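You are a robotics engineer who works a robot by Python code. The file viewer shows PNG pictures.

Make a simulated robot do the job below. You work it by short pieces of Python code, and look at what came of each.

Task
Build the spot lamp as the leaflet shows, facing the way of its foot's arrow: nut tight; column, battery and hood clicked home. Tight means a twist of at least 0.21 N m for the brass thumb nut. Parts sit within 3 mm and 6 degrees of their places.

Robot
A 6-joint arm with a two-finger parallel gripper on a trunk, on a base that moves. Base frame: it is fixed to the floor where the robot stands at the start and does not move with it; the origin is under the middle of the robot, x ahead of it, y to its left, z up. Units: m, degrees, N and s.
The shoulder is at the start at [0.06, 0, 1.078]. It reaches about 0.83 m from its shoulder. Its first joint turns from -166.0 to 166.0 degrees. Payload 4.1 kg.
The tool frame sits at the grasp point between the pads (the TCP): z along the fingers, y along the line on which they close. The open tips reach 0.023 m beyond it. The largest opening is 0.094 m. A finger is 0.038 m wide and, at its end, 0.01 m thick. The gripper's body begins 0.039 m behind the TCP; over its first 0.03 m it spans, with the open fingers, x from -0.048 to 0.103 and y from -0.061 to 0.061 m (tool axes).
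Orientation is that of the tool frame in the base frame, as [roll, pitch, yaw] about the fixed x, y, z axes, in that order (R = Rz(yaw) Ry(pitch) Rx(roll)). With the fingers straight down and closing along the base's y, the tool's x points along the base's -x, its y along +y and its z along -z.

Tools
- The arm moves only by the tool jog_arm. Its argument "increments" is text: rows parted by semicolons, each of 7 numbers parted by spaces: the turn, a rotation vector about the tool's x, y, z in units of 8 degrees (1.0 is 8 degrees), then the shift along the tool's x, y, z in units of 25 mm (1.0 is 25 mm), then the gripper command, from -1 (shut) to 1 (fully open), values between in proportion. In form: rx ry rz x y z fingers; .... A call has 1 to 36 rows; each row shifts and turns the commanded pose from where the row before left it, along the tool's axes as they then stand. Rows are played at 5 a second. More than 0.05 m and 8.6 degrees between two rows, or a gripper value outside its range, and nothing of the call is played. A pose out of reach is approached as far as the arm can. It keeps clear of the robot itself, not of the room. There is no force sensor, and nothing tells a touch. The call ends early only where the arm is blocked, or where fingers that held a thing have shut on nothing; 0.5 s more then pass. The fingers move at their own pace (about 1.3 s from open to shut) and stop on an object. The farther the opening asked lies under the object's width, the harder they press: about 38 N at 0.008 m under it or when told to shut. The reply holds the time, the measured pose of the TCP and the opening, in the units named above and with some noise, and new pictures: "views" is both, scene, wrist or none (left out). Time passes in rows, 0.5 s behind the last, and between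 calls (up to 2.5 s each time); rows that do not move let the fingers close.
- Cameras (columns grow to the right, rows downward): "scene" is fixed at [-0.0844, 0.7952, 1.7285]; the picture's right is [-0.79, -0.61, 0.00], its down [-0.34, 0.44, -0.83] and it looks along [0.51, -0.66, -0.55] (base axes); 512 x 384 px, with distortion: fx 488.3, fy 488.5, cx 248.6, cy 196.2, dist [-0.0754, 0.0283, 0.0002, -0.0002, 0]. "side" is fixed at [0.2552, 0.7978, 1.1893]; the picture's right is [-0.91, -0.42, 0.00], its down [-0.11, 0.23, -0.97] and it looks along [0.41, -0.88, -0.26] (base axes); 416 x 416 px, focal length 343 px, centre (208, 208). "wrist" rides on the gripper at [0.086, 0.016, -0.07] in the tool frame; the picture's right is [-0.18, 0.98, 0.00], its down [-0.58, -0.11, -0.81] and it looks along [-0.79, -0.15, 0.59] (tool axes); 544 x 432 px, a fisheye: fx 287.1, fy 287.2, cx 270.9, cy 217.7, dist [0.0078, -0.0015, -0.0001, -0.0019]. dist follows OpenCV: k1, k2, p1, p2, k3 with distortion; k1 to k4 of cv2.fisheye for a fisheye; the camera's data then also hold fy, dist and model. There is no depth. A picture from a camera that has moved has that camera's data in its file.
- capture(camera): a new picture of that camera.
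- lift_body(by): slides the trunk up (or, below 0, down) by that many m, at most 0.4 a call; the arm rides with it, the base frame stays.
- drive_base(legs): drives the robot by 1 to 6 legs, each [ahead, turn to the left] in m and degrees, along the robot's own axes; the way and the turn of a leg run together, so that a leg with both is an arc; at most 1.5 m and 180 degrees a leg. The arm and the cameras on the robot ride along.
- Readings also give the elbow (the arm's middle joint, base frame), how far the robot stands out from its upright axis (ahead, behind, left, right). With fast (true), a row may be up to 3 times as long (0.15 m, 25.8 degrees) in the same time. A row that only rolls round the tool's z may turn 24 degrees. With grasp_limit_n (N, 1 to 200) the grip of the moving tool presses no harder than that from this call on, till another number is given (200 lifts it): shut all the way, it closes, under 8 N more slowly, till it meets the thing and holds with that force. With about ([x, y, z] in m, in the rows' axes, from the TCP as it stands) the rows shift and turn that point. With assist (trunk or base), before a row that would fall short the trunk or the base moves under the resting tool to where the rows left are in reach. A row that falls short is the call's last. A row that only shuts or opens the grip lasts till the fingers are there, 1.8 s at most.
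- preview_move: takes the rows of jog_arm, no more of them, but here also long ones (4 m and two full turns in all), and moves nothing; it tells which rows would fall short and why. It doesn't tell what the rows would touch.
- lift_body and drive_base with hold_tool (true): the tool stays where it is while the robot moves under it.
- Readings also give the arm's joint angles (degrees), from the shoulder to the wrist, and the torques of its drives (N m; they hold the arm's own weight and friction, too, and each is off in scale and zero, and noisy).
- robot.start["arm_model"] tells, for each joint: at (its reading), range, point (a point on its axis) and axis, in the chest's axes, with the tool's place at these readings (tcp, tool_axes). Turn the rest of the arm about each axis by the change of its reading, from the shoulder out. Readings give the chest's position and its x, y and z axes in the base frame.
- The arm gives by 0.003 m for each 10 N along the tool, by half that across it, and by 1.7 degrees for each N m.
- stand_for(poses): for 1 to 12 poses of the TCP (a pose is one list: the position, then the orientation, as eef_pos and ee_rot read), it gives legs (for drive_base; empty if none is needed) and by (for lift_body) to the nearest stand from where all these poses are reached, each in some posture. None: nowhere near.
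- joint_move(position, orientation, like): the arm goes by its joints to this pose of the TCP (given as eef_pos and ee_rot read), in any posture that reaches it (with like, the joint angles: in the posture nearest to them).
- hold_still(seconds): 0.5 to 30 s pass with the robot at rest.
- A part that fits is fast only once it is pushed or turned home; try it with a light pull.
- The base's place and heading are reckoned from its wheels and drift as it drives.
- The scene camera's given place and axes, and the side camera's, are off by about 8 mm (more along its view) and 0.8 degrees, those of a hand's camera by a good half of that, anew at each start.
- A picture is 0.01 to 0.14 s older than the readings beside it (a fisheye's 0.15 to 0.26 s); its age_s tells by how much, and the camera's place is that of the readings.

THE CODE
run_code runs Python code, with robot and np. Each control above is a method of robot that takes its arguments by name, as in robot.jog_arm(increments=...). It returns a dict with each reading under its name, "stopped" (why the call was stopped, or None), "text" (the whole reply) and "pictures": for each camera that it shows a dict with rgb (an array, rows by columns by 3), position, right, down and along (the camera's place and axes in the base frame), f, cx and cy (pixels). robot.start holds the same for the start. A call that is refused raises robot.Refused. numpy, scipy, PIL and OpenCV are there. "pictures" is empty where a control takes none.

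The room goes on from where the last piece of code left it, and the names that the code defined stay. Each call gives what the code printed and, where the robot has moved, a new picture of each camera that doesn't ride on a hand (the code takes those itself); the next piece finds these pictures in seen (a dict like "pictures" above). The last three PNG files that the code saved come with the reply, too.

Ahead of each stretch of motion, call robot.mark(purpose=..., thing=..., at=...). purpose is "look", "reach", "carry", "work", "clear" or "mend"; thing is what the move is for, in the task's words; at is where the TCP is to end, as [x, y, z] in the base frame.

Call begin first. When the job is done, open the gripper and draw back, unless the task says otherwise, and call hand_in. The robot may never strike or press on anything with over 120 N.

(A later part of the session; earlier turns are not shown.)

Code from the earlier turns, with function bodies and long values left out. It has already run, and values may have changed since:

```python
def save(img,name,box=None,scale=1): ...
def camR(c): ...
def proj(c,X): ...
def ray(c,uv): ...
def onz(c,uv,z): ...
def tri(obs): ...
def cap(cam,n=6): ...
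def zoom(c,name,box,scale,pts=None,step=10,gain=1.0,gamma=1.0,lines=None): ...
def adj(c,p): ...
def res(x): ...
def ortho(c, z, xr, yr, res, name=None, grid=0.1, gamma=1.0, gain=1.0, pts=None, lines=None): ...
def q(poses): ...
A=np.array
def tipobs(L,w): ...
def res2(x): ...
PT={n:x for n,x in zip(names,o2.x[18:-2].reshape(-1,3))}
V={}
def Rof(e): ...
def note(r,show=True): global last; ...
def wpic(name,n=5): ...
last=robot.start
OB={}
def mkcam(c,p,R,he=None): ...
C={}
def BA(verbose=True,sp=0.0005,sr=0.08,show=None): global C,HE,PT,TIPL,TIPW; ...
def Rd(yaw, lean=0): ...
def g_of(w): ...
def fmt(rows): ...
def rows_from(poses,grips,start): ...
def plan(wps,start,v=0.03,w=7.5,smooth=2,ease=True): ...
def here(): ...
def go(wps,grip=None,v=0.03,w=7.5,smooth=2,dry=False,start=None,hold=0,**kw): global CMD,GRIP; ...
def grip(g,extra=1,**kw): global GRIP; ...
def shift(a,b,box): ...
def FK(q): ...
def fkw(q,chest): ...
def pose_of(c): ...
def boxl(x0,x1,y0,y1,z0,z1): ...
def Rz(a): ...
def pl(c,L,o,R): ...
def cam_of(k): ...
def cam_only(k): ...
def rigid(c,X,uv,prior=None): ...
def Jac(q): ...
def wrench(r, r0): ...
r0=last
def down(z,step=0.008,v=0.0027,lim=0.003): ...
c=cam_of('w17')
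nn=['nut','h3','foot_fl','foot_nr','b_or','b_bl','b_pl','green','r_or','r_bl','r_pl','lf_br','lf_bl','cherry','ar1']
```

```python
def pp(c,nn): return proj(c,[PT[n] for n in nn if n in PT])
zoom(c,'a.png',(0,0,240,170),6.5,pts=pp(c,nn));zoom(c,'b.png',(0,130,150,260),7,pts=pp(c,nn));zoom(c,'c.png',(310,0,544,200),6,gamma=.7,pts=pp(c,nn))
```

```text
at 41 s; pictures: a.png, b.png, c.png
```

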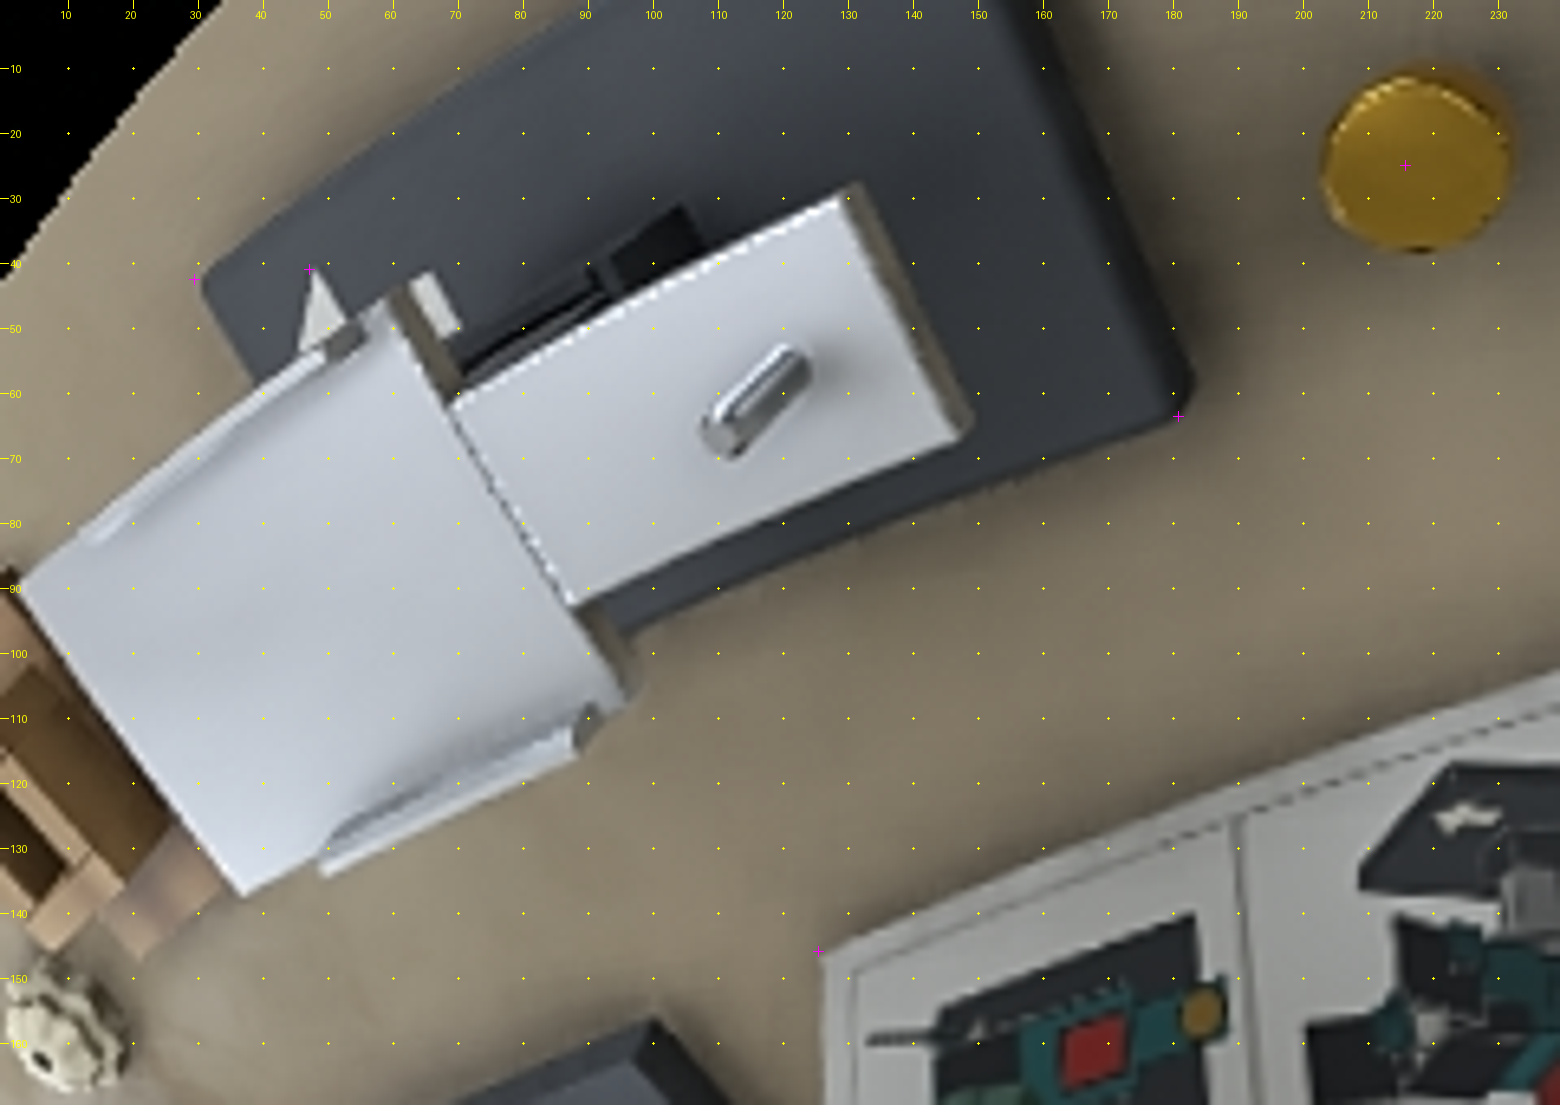

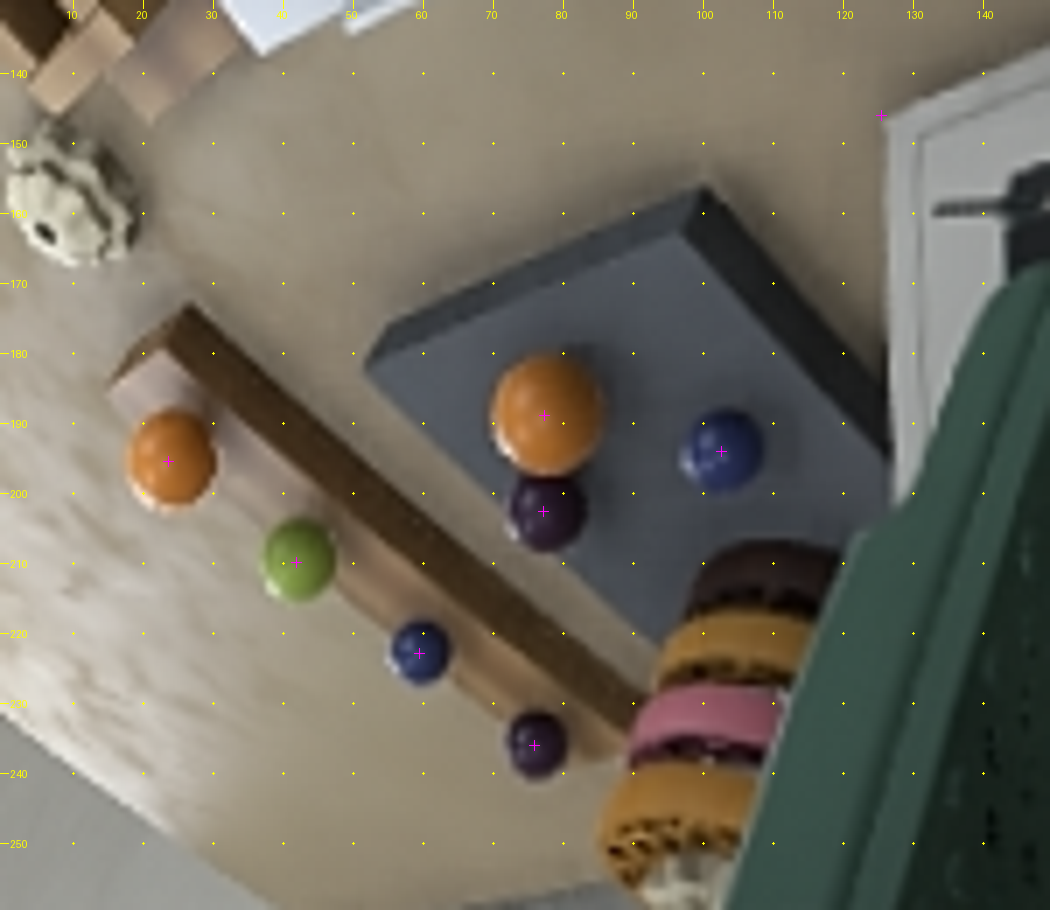

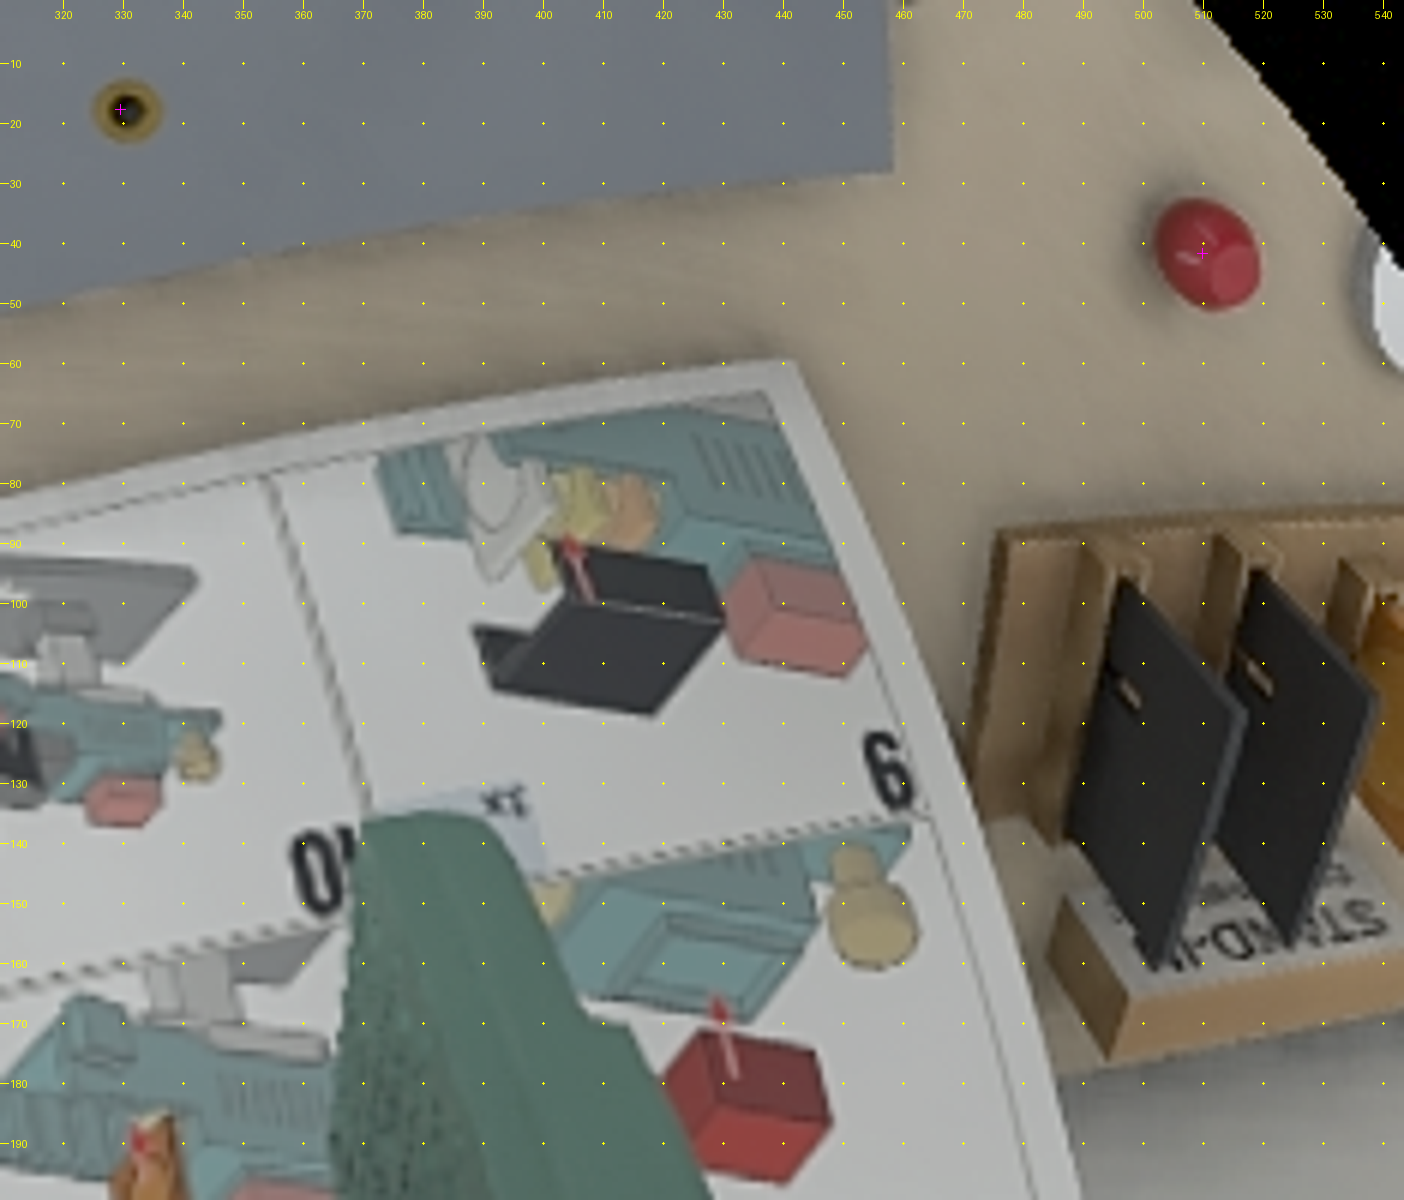

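```python
OB['w16']={'k_br':(159.7,154),'k_bl':(346.7,125.4),'k_fl':(342.6,259.2),'k_fr':(231,268.5),'k_stud':(183.5,16.2),'b_bl':(484.4,201.3),'b_or':(454,226.7),'r_bl':(464,267.5),'r_pl':(490,262),'green':(436.3,275),'lf_br':(451.2,127.2)}
OB['w17']={'k_br':(58.7,44.7),'k_bl':(96.3,107.4),'k_fl':(36.8,137.6),'k_fr':(2.3,89.3),'k_stud':(109.9,67),'k_tr':(128.7,29.4),'k_tl':(147.3,67),'nut':(217.2,25),'h3':(330.6,17.9),'foot_fl':(181,64),'foot_nr':(29.8,42.8),'ar1':(47.7,40.3),'ar3':(65.6,41.2),
'b_or':(77.7,188.8),'b_bl':(102.6,193.8),'b_pl':(77.6,202.4),'r_or':(24,195.3),'green':(42.1,209.5),'r_bl':(59.4,222.7),'r_pl':(76,235.8),'lf_br':(125.7,146.6),'lf_bl':(441.7,59.3),'cherry':(510.7,41.7)}
go([((0.65,-0.08,1.01),Rd(212)),((0.600,0.049,0.925),Rd(259))],hold=2);wpic('w18')
c=cam_of('w18');zoom(c,'a.png',(0,0,544,290),2.9,step=20,gamma=.8,pts=pp(c,['hole','tail1','tail2','wd1','wd2','wd3','cherry','yel_n','yel_f','or_n','or_f','white_n','rack']))
```

```text
t 45.1 pos [0.5998, 0.05, 0.9241] rot [179.8, 0.0, -101.0] gap 0.0938 stop None 
  q [-30.5, 17.5, 0.0, 142.2, 0.1, 20.5, -60.3] tau [0.76, -15.62, -0.72, -2.94, 0.06, -0.13, -0.01] chest [0.2767, -0.0268, 1.1174]
  err mm [-0.2  1.  -0.9] deg [ 0.04  0.2  -0.  ]
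at 45 s; pictures: scene, side, a.png
```

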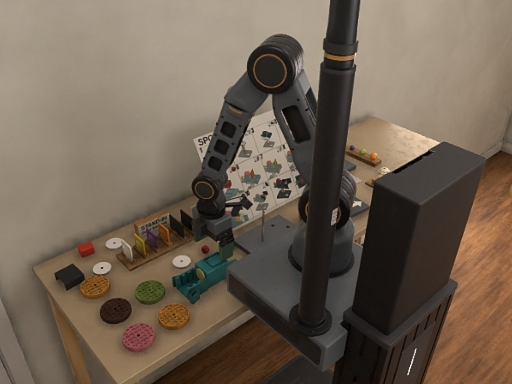

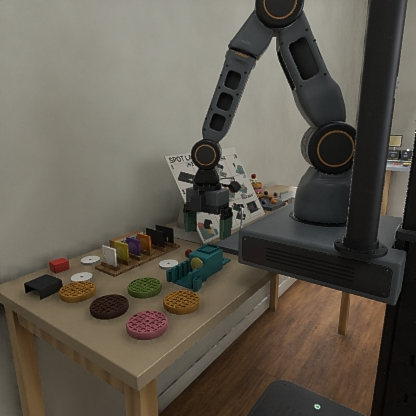

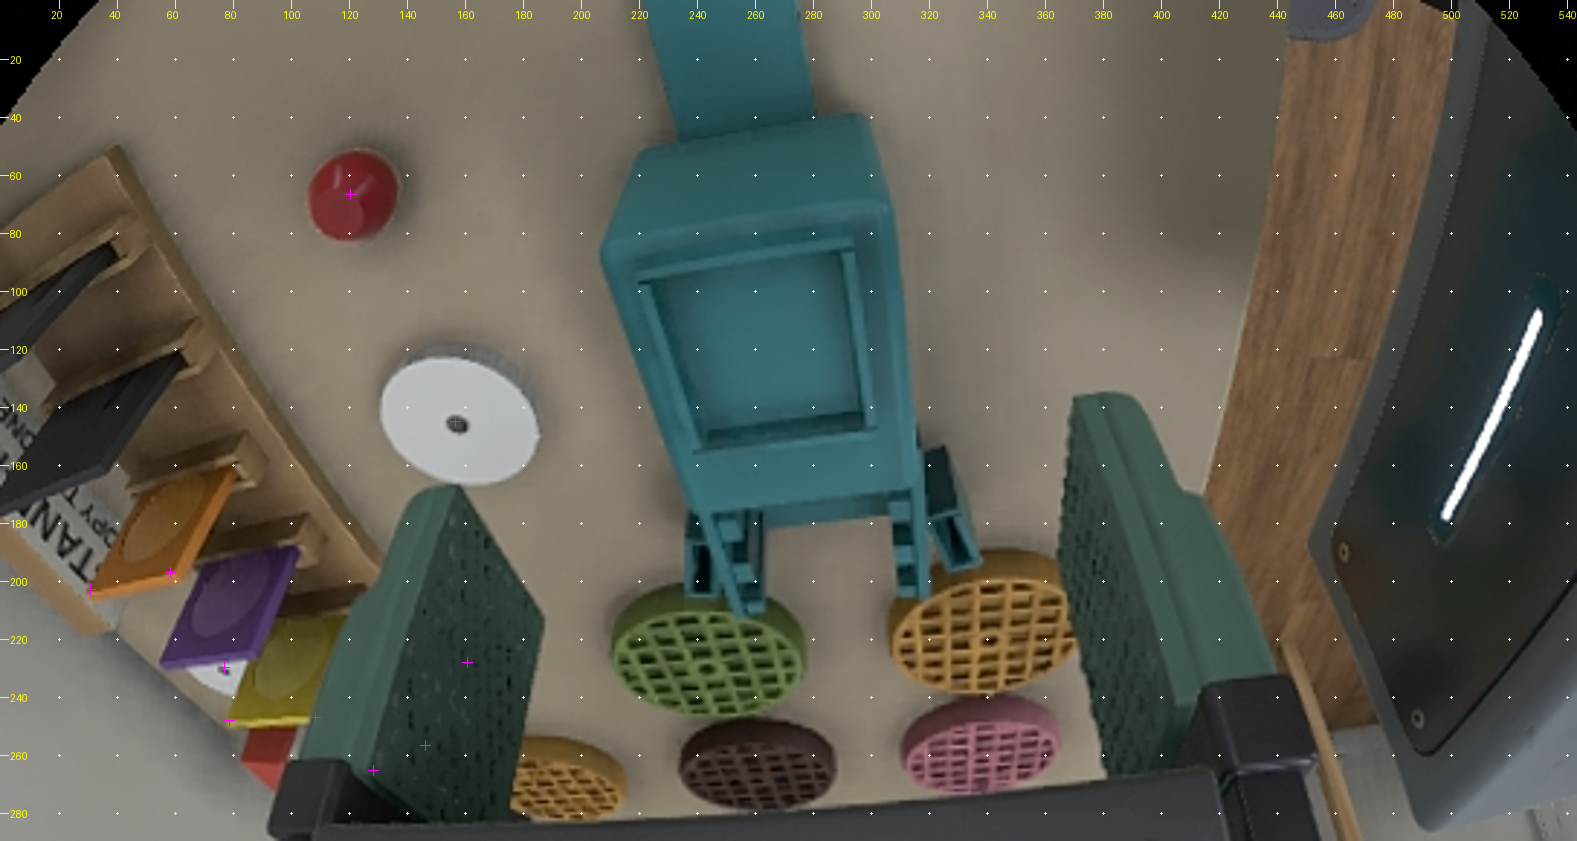

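```python
zoom(c,'a.png',(195,25,350,225),6,gain=1.5,gamma=.9);zoom(V['w2'],'b.png',(470,5,544,65),16,gain=1.5,step=5);zoom(c,'c.png',(0,40,200,270),5,gamma=.7)
```

```text
at 45 s; pictures: a.png, b.png, c.png
```

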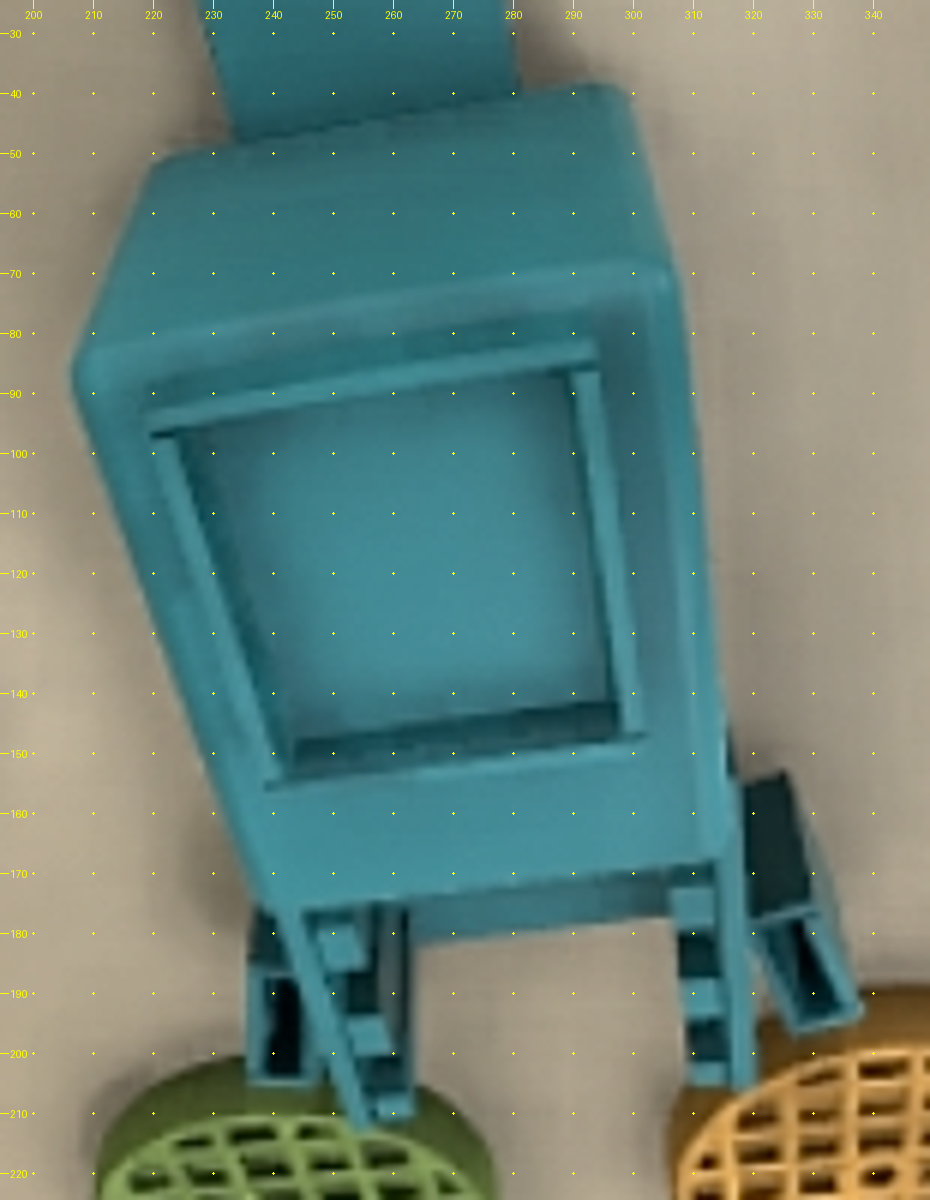

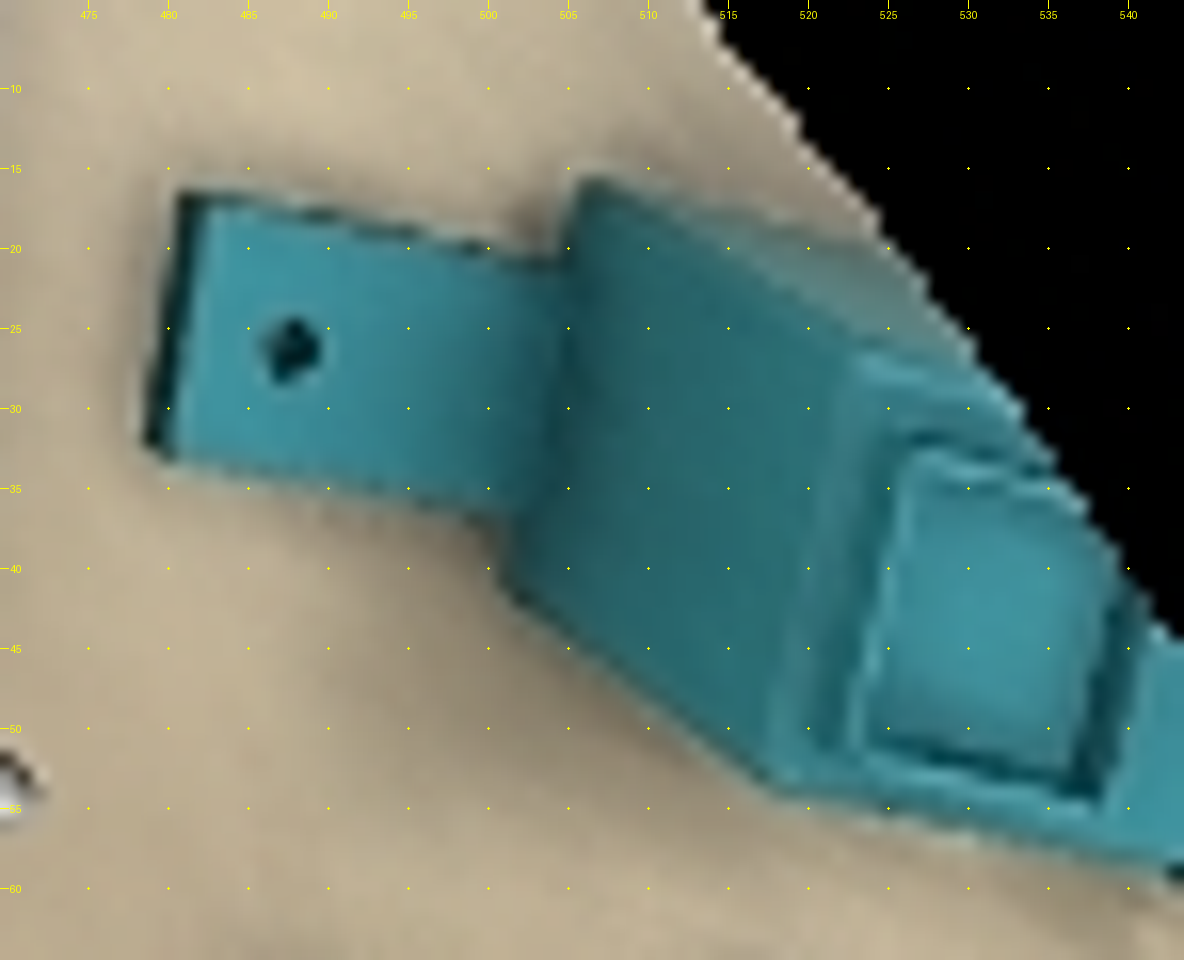

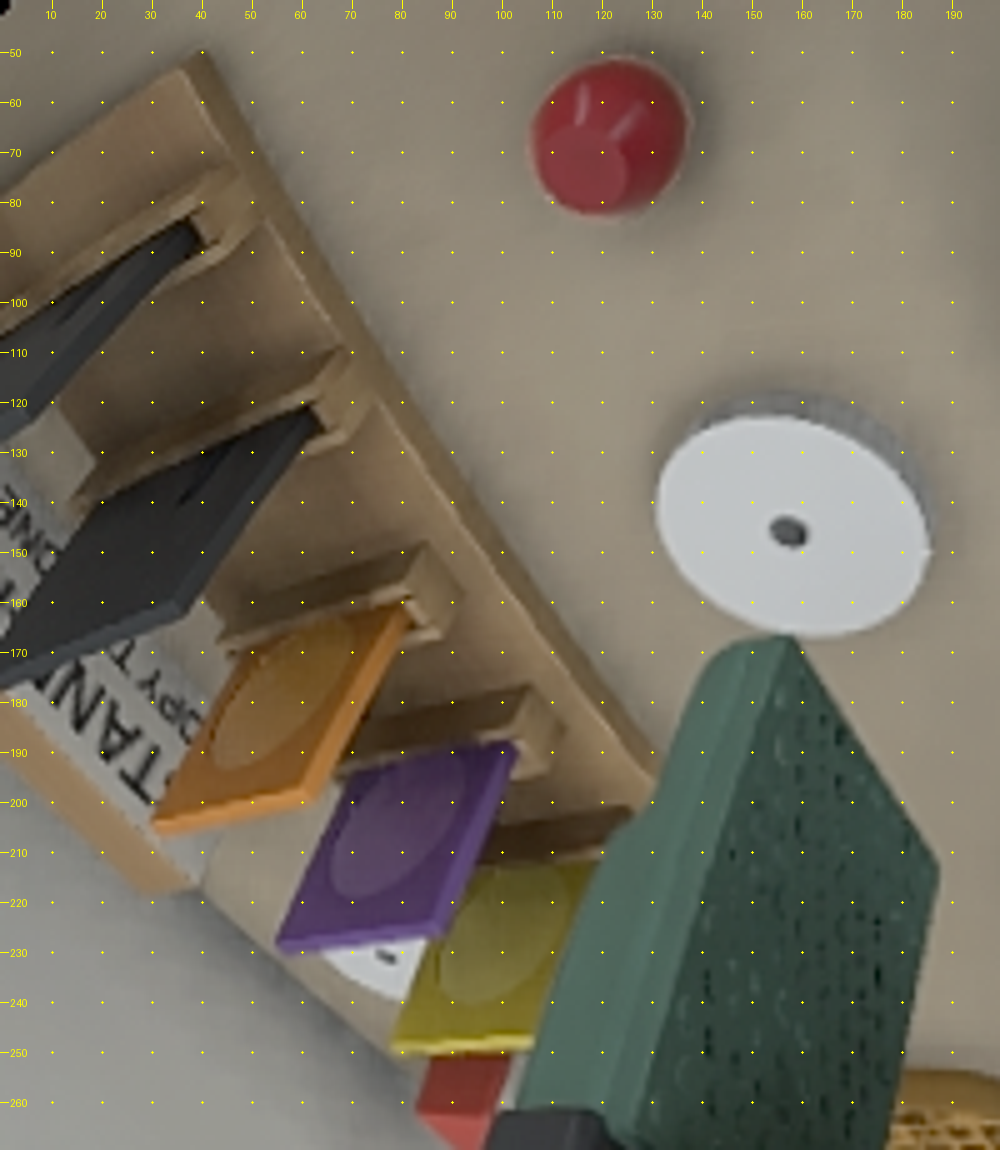

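```python
OB['w18']={'H_a':(294,81),'H_b':(217.8,94),'H_c':(238.8,156.3),'H_d':(302.5,147.4),'H_tn':(281,39.8),'H_tf':(233.5,48.3),'cherry':(121.6,66.8),'wd1':(157.2,145.8),'wd3':(76.8,230.8),'or_n':(61.3,198.6),'or_f':(31,205.2),'yel_f':(78.5,249.3)}
OB['w2'].update({'H_a':(525.8,32.2),'H_b':(522.4,52.2),'H_c':(538.7,55.7),'H_tn':(504.7,21.5),'H_tf':(502.3,36.5)})
BA(show=['H','k_','nut','hole','tail','wd','or','yel','lf','foot'])
c=C['w18']
for z in(0.859,0.862):
    Q=A([onz(c,OB['w18'][n],z) for n in('H_a','H_b','H_c','H_d')]);d=Q[2]+Q[3]-Q[0]-Q[1]
    print(Q,Q.mean(0),np.degrees(np.arctan2(d[1],d[0])),np.linalg.norm(d)/2,np.linalg.norm(Q[0]-Q[1]),np.linalg.norm(Q[2]-Q[3]))
```

```text
cost 83.86042493131234 HE [ 0.0479 -0.1972 -0.2439] [0.009  0.0053 0.0006] sd [0.0506 0.0908 0.0777] [0.0004 0.0003 0.0011] odo [-0.0001 -0.0004 -0.005   0.0018  0.002   0.0001  0.0228  0.0187]
w0 [ 0.01 -0.06 -0.01] [0.  0.  0.1]
w2 [-0.02  0.03  0.16] [-1.1  0.1  0.7]
w3 [ 0.03  0.01 -0.01] [ 0.3 -0.3  0. ]
w4 [-0.01  0.02 -0.03] [ 0.5 -0.2 -0.7]
w5 [ 0.03 -0.02 -0.1 ] [0.2 0.1 0.4]
w11 [ 0.   -0.   -0.02] [-0.   0.2  0. ]
w16 [-0.02  0.01  0.03] [-0.3  0.8 -0.9]
w17 [-0.04  0.05  0.  ] [-0.3 -0.2  0.2]
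w18 [-0.    0.01  0.02] [ 0.2 -0.2 -0.2]
foot_nl [ 0.4556 -0.3356  0.8147] {'w0': 0.1, 'S': 0.1, 'D': 0.0}
foot_nr [ 0.4042 -0.4945  0.8147] {'w0': 0.1, 'S': 0.2, 'D': 0.1, 'w17': 0.2}
foot_fl [ 0.5582 -0.3687  0.8149] {'w0': 0.4, 'w2': 0.2, 'S': 0.5, 'w3': 0.1, 'w4': 0.3, 'w17': 0.3}
foot_fr [ 0.507  -0.5284  0.8151] {'w0': 0.3, 'w2': 0.2, 'S': 0.3, 'w3': 0.8, 'w4': 0.4, 'w5': 0.1, 'w11': 0.2}
nut [ 0.5435 -0.308   0.8292] {'w0': 0.2, 'w2': 0.5, 'S': 0.1, 'D': 0.4, 'w3': 0.1, 'w17': 0.2}
studtip [ 0.3501 -0.6339  0.9197] {'w0': 1.3, 'w2': 0.7, 'S': 0.7, 'D': 0.2, 'w3': 0.5, 'w5': 0.1}
wd1 [0.7085 0.0654 0.8059] {'w0': 0.3, 'w2': 0.1, 'S': 0.1, 'D': 0.1, 'w18': 0.1}
hole [ 0.586  -0.0193  0.8045] {'w0': 0.1, 'w2': 0.0, 'S': 0.1}
tail1 [ 0.5679 -0.0307  0.802 ] {'w0': 0.8, 'w2': 0.4, 'S': 0.3, 'D': 0.4}
tail2 [ 0.5992 -0.0369  0.8023] {'w0': 0.3, 'w2': 0.4, 'S': 0.2}
yel_n [0.7992 0.1149 0.864 ] {'w0': 0.1, 'w2': 0.1, 'S': 0.2, 'D': 0.2}
yel_f [0.8481 0.1061 0.8616] {'w0': 0.8, 'w2': 0.2, 'S': 0.0, 'D': 0.1, 'w18': 0.3}
wd3 [0.9209 0.1296 0.8055] {'w2': 0.2, 'S': 0.1, 'D': 0.1, 'w18': 0.1}
or_n [0.7817 0.037  0.8631] {'w2': 0.8, 'S': 0.6, 'D': 0.2, 'w18': 0.5}
or_f [0.8309 0.0274 0.8614] {'w2': 0.5, 'S': 0.1, 'D': 0.1, 'w18': 0.2}
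lf_br [ 0.6034 -0.524   0.8035] {'w2': 0.5, 'w3': 0.5, 'w4': 0.6, 'w5': 0.3, 'w11': 0.2, 'w16': 0.7, 'w17': 0.5}
lf_bl [ 0.6846 -0.113   0.8078] {'w2': 0.1, 'w17': 0.1}
H_a [0.5754 0.0276 0.8602] {'w2': 0.7, 'w18': 0.1}
H_b [0.6132 0.0187 0.8629] {'w2': 0.2, 'w18': 0.0}
H_c [0.6211 0.0605 0.865 ] {'w2': 0.1, 'w18': 0.0}
H_tn [0.5786 0.0228 0.8034] {'w2': 0.3, 'w18': 0.1}
H_tf [0.6099 0.0166 0.8034] {'w2': 0.2, 'w18': 0.1}
wd2 [0.8604 0.2237 0.8078] {'S': 0.1, 'D': 0.1}
k_br [ 0.4625 -0.3854  0.9112] {'w16': 0.2, 'w17': 0.4}
k_bl [ 0.5234 -0.4058  0.9103] {'w16': 0.1, 'w17': 0.3}
k_fl [ 0.4962 -0.4902  0.9118] {'w16': 0.1, 'w17': 0.2}
k_fr [ 0.437  -0.4675  0.9136] {'w16': 0.2, 'w17': 0.3}
k_stud [ 0.5075 -0.3516  0.9309] {'w16': 0.0, 'w17': 0.0}
[[0.5755 0.0283 0.859 ]
 [0.6148 0.0205 0.859 ]
 [0.6239 0.0651 0.859 ]
 [0.5848 0.0727 0.859 ]] [0.5997 0.0466 0.859 ] 78.35048648446093 0.04546277089042786 0.04008914705183827 0.03982247498119724
[[0.5752 0.0268 0.862 ]
 [0.6136 0.0191 0.862 ]
 [0.6225 0.0628 0.862 ]
 [0.5843 0.0702 0.862 ]] [0.5989 0.0447 0.862 ] 78.35048648446082 0.04444994329409423 0.03919603399136419 0.03893530288795928
at 45 s; pictures: none, as the robot has not moved
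```

```python
CMD=[C['w18']['p'].copy(),C['w18']['Rt'].copy()]
go([((0.6003,0.0512,0.89),Rd(258.35)),((0.6003,0.0512,0.838),None)],v=0.014,hold=2);wpic('w19')
grip(-1,extra=1);wpic('w20')
c=cam_of('w19');zoom(c,'a.png',(0,0,400,290),3.9,gain=1.3,gamma=.9,pts=pp(c,['hole','tail1','tail2','wd1','cherry','H_a','H_b','H_c','H_tn','H_tf']))
zoom(V['w20'],'b.png',(0,0,400,290),3.9,gain=1.3,gamma=.9)
```

```text
t 47.4 pos [0.6005, 0.0522, 0.8384] rot [179.8, -0.2, -101.5] gap 0.0938 stop None 
  q [-30.6, 36.4, 0.0, 138.4, 0.5, 5.4, -60.1] tau [-0.07, -17.64, -0.65, -1.76, -0.02, -0.14, 0.05] chest [0.2768, -0.0268, 1.1174]
  err mm [0.2 1.  0.4] deg [-0.16  0.24  0.15]
t 49.0 pos [0.6005, 0.0526, 0.8382] rot [179.9, -0.2, -101.9] gap 0.056 stop None 
  q [-30.7, 36.5, 0.0, 138.4, -0.2, 5.4, -59.1] tau [0.21, -18.31, -0.57, -1.33, 0.15, -0.22, -0.09] chest [0.2768, -0.0268, 1.1174]
at 49 s; pictures: scene, side, a.png, b.png
```

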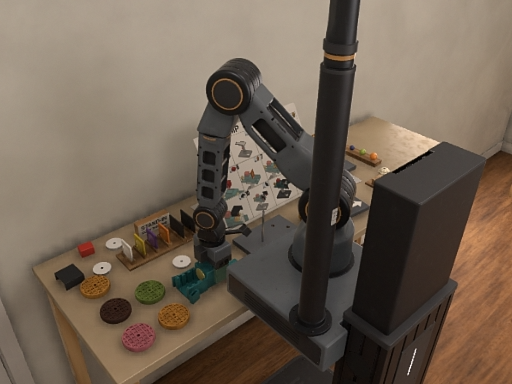

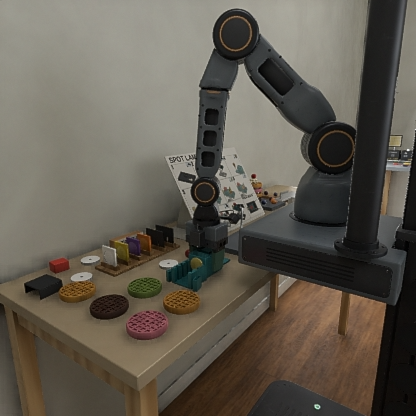

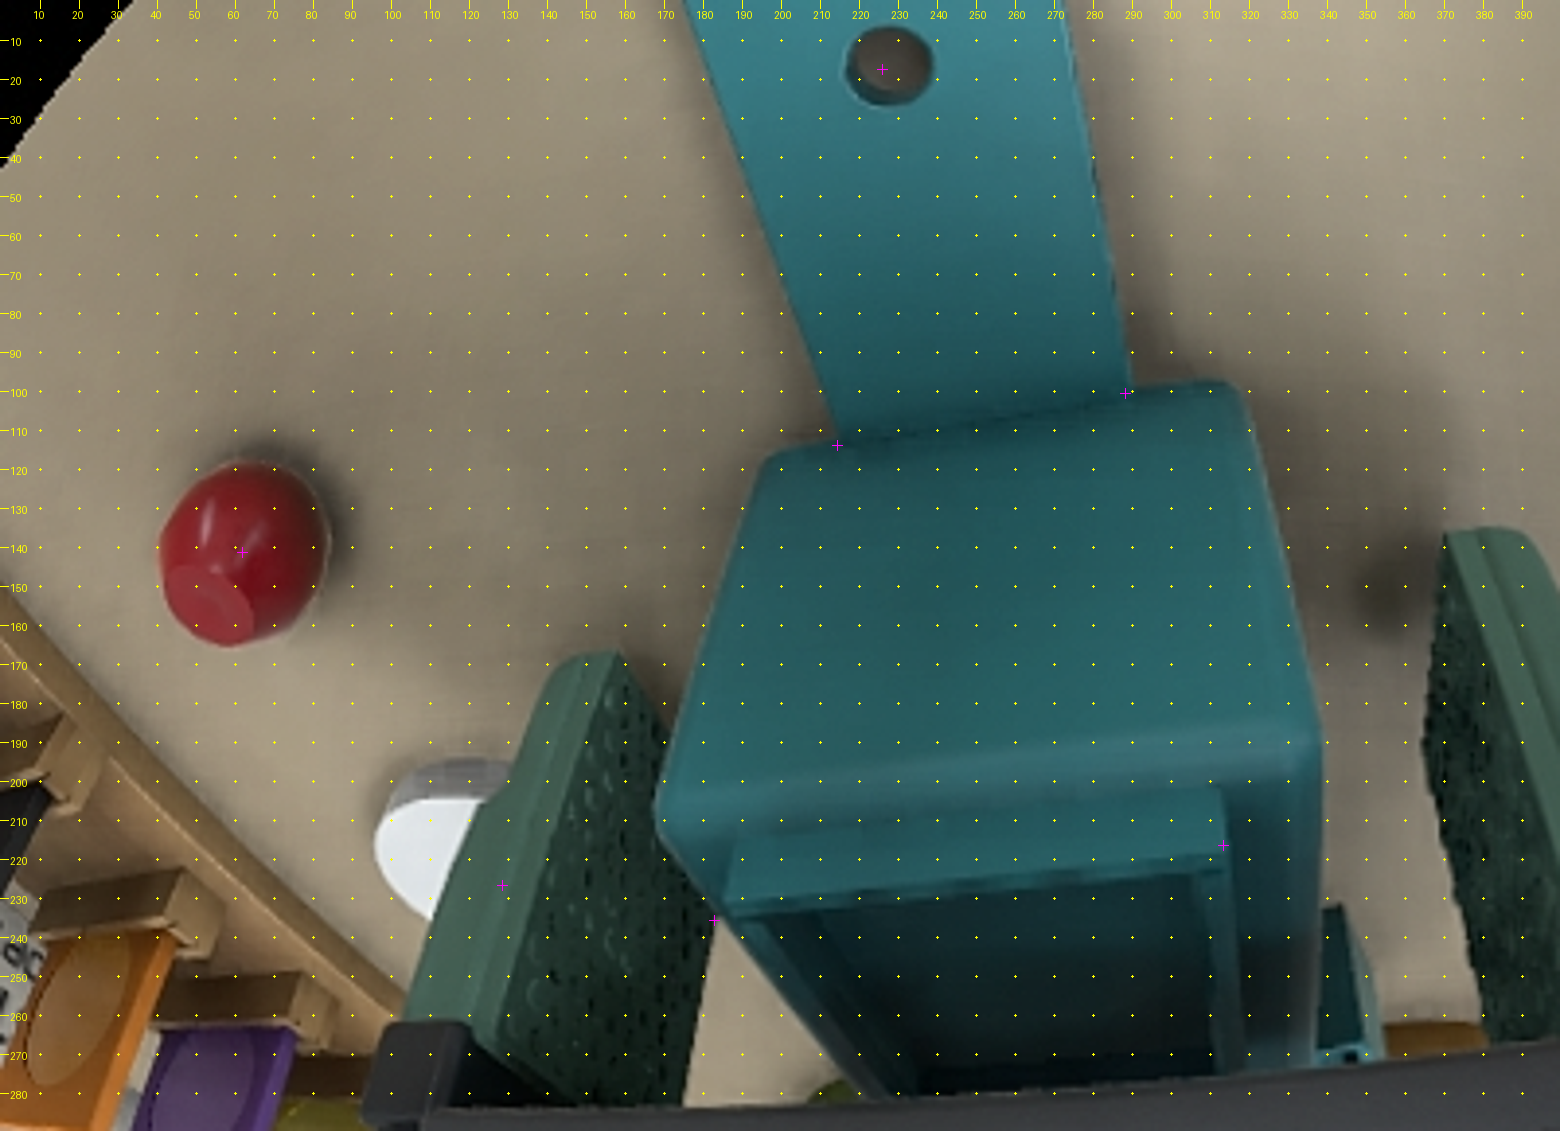

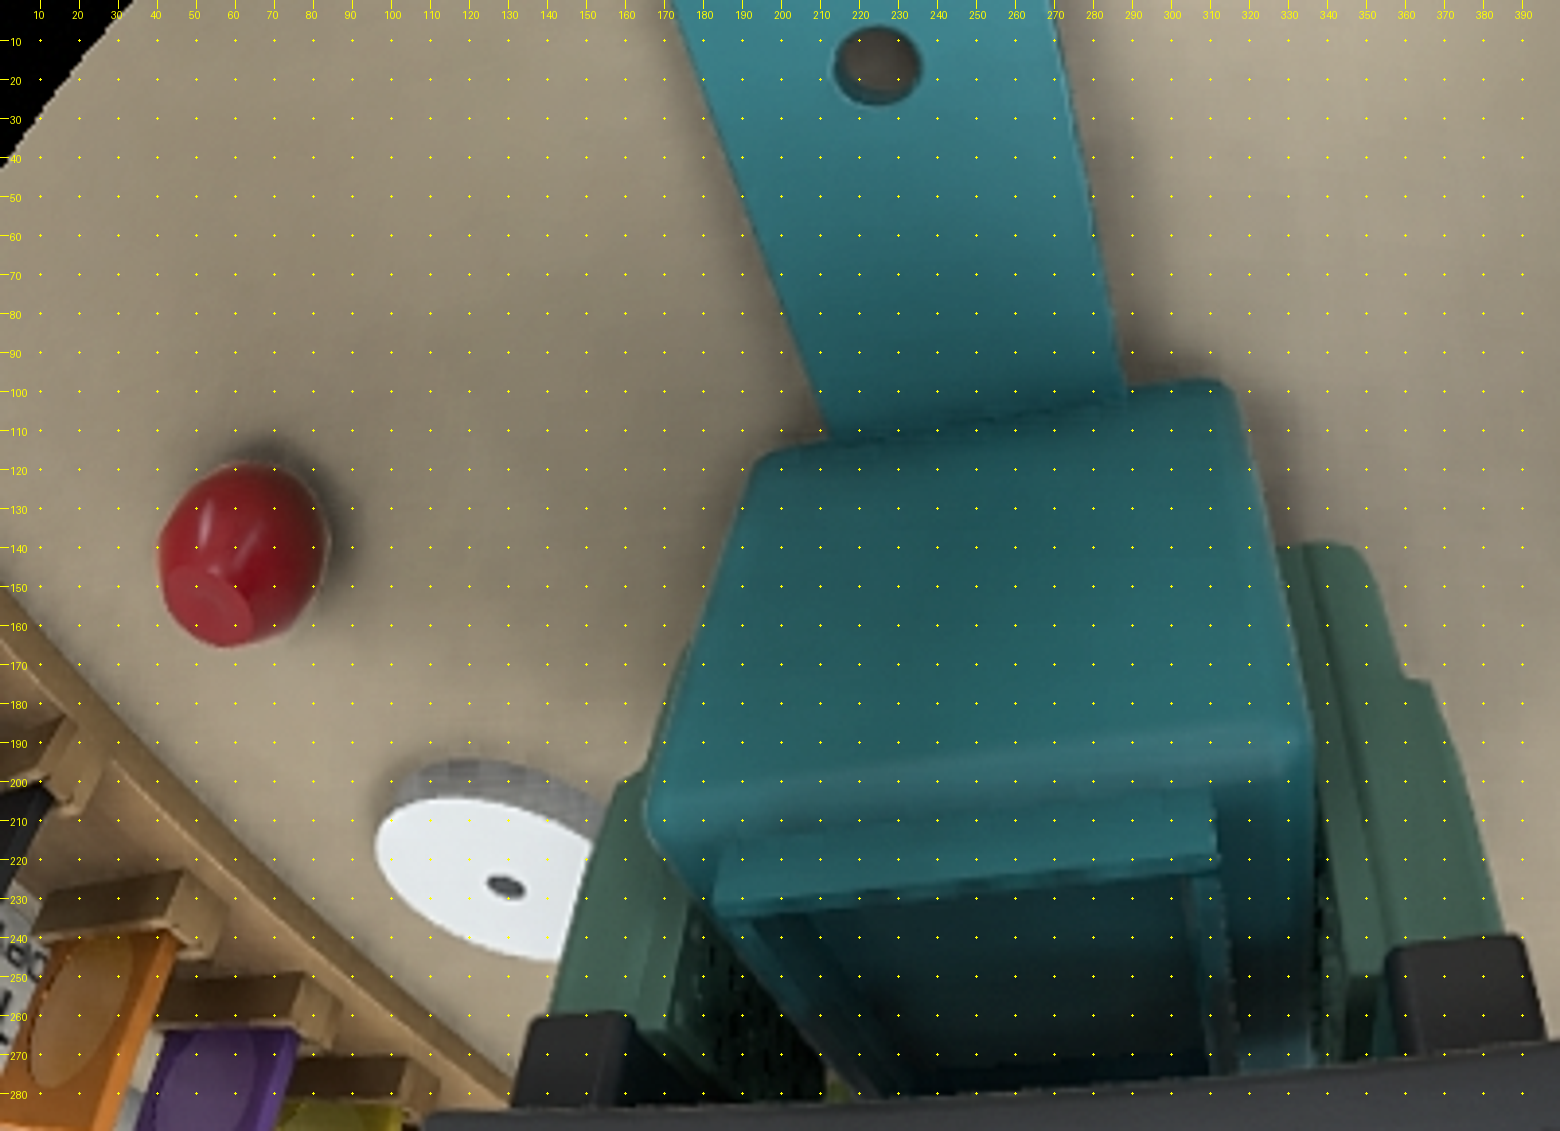

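```python
OB['w19']={'hole':(227.5,16.6),'H_a':(314.2,217.3),'H_b':(184.9,232.2),'H_tn':(290,101),'H_tf':(214.8,114),'cherry':(62.3,141.2)}
OB['w20']={'wd1':(129.2,227),'cherry':(62.2,141.4)}
BA(show=['H','hole','k_'])
ct=mkcam(V['w0'],np.zeros(3),np.eye(3));zt=C['w19']['p'][2]-PT['hole'][2]
ht=onz(ct,(224.5,16.5),zt);print(ht,onz(ct,(288,101),zt),onz(ct,(212.8,114),zt))
Rh=Rd(72.1);tg=PT['k_stud']-Rh@ht;print(tg)
robot.mark(purpose='carry',thing='lamp head',at=[float(tg[0]),float(tg[1]),0.95])
way=[((0.6003,0.0512,0.87),None,0.008),((0.603,0.0512,1.0),None,0.025),((0.627,-0.07,1.02),Rd(225)),((0.57,-0.25,1.02),Rd(160)),((tg[0]+.01,tg[1]+.02,1.01),Rd(80)),((tg[0],tg[1],0.985),Rh,0.012)]
go(way,dry=True)
go(way[:2]);go(way[2:],hold=2)
wpic('w21');c=cam_of('w21');zoom(c,'a.png',(0,0,544,290),2.9,step=20,gamma=.8,pts=pp(c,[n for n in PT if n[0] in 'kbrgl']))
```

```text
cost 85.90038148512761 HE [ 0.045  -0.1849 -0.2672] [0.009  0.0052 0.0006] sd [0.0494 0.0883 0.0729] [0.0004 0.0003 0.0011] odo [-0.0001 -0.0004 -0.0049  0.0017  0.0018  0.0001  0.0228  0.0187]
w0 [ 0.01 -0.06 -0.01] [0.  0.  0.1]
w2 [-0.02  0.03  0.16] [-1.2  0.1  0.7]
w3 [ 0.03  0.01 -0.01] [ 0.3 -0.3  0. ]
w4 [-0.01  0.02 -0.03] [ 0.5 -0.2 -0.7]
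w5 [ 0.03 -0.02 -0.1 ] [0.2 0.1 0.4]
w11 [ 0.    0.   -0.02] [-0.1  0.2  0. ]
w16 [-0.02  0.01  0.03] [-0.3  0.8 -0.9]
w17 [-0.04  0.06  0.01] [-0.3 -0.2  0.2]
w18 [0.   0.03 0.01] [ 0.  -0.  -0.1]
w19 [ 0.   -0.01  0.  ] [ 0.1 -0.1 -0.2]
w20 [-0.01 -0.01  0.  ] [ 0.2 -0.1  0.2]
studtip [ 0.3501 -0.634   0.9197] {'w0': 1.3, 'w2': 0.7, 'S': 0.7, 'D': 0.2, 'w3': 0.5, 'w5': 0.1}
hole [ 0.5855 -0.0194  0.8047] {'w0': 0.1, 'w2': 0.1, 'S': 0.1, 'w19': 0.0}
H_a [0.5753 0.0277 0.8603] {'w2': 0.6, 'w18': 0.3, 'w19': 0.1}
H_b [0.6139 0.0199 0.8607] {'w2': 0.4, 'w18': 0.1, 'w19': 0.0}
H_c [0.6212 0.0611 0.8644] {'w2': 0.2, 'w18': 0.0}
H_tn [0.5781 0.0229 0.8036] {'w2': 0.4, 'w18': 0.3, 'w19': 0.3}
H_tf [0.6097 0.0167 0.8035] {'w2': 0.3, 'w18': 0.1, 'w19': 0.1}
k_br [ 0.4625 -0.3854  0.9111] {'w16': 0.2, 'w17': 0.4}
k_bl [ 0.5234 -0.4058  0.9103] {'w16': 0.1, 'w17': 0.2}
k_fl [ 0.4961 -0.4902  0.9118] {'w16': 0.1, 'w17': 0.2}
k_fr [ 0.4369 -0.4675  0.9135] {'w16': 0.2, 'w17': 0.3}
k_stud [ 0.5074 -0.3516  0.9308] {'w16': 0.0, 'w17': 0.0}
[ 0.0726 -0.0007  0.0333] [0.0331 0.0152 0.0333] [ 0.033  -0.0168  0.0333]
[ 0.4857 -0.4209  0.9641]
38 every row is in reach
t 51.9 pos [0.604, 0.0516, 1.0013] rot [179.9, -0.3, -101.9] gap 0.056 stop None 
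  q [-30.4, 3.4, 0.0, 140.1, -0.1, 36.8, -59.4] tau [0.41, -14.0, -0.64, -5.08, 0.0, -0.2, 0.0] chest [0.2769, -0.0267, 1.1174]
  err mm [1.  0.4 1.3] deg [-0.27  0.16 -0.25]
t 58.2 pos [0.4863, -0.4211, 0.9841] rot [-179.9, -0.2, 72.0] gap 0.056 stop None 
  q [56.8, 23.7, 0.0, 114.4, 0.1, 42.1, 39.5] tau [0.17, -22.72, -0.61, -5.67, -0.1, -0.18, 0.03] chest [0.2769, -0.027, 1.1174]
  err mm [ 0.6 -0.2 -0.9] deg [ 0.22  0.03 -0.1 ]
at 58 s; pictures: scene, side, a.png
```

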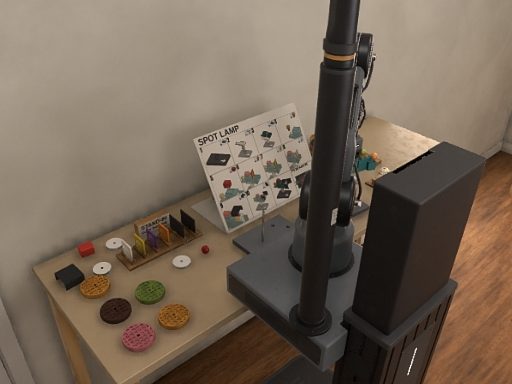

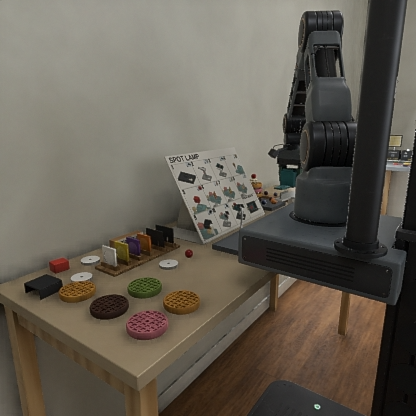

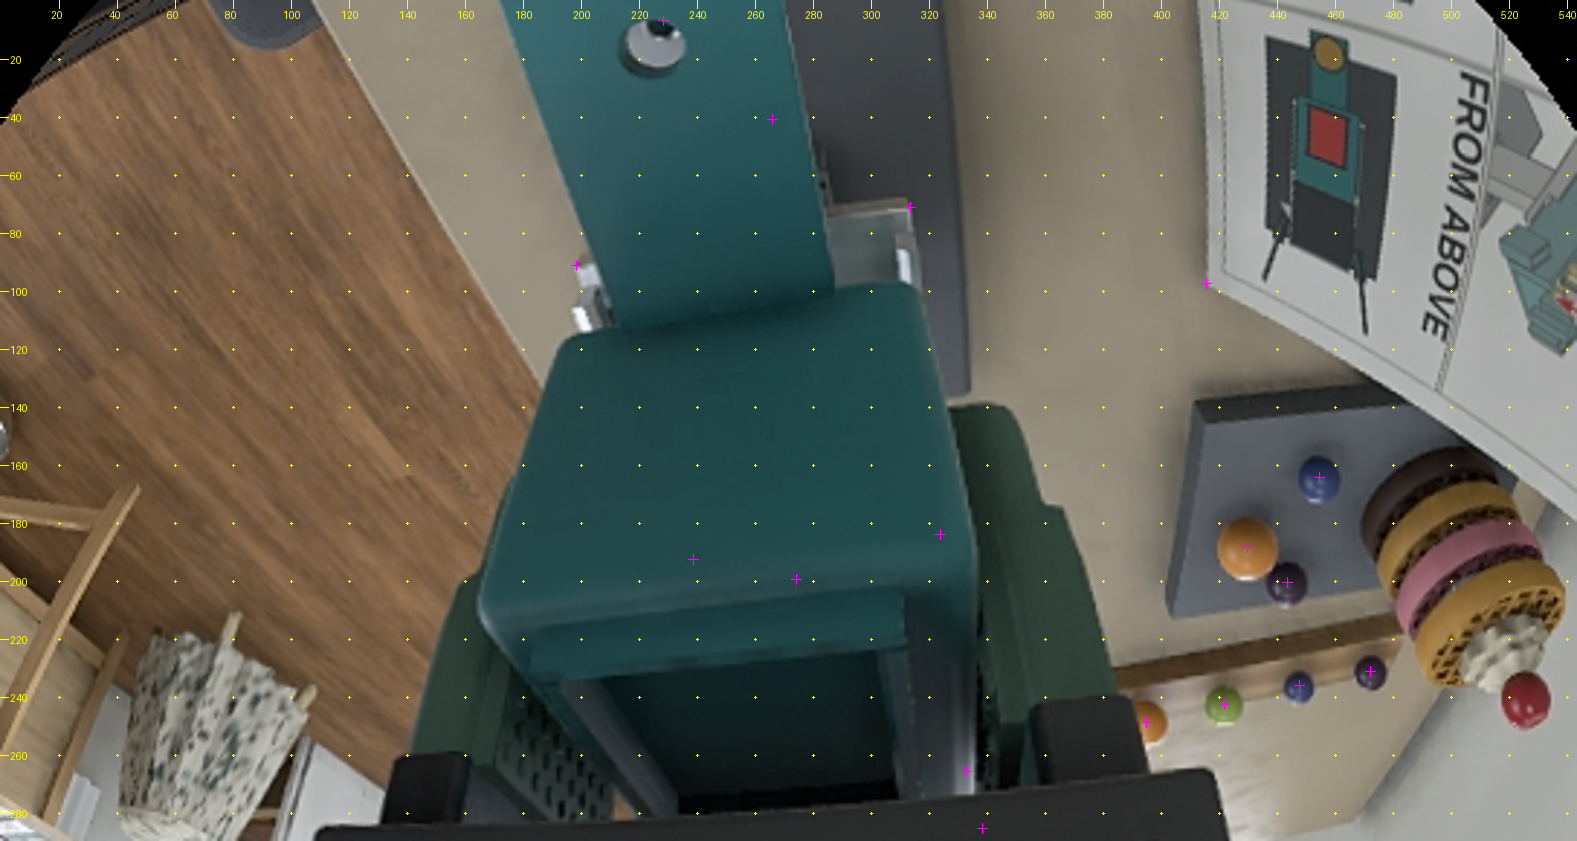

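```python
go([((tg[0],tg[1],0.9715),None)],v=0.005,hold=1);wpic('w22');c=cam_of('w22');print(c['p'])
zoom(c,'a.png',(170,0,340,125),8,gamma=.7,pts=pp(c,[n for n in PT if n[0] in 'k']))
```

```text
t 59.5 pos [0.4849, -0.4209, 0.9708] rot [-179.9, -0.2, 72.0] gap 0.056 stop None 
  q [56.9, 25.5, 0.0, 114.8, 0.1, 40.0, 39.3] tau [0.15, -22.29, -0.6, -5.94, -0.04, -0.14, 0.05] chest [0.2768, -0.0271, 1.1174]
  err mm [-0.8  0.  -0.7] deg [ 0.22  0.03 -0.1 ]
[ 0.4861 -0.4209  0.9707]
at 60 s; pictures: scene, side, a.png
```

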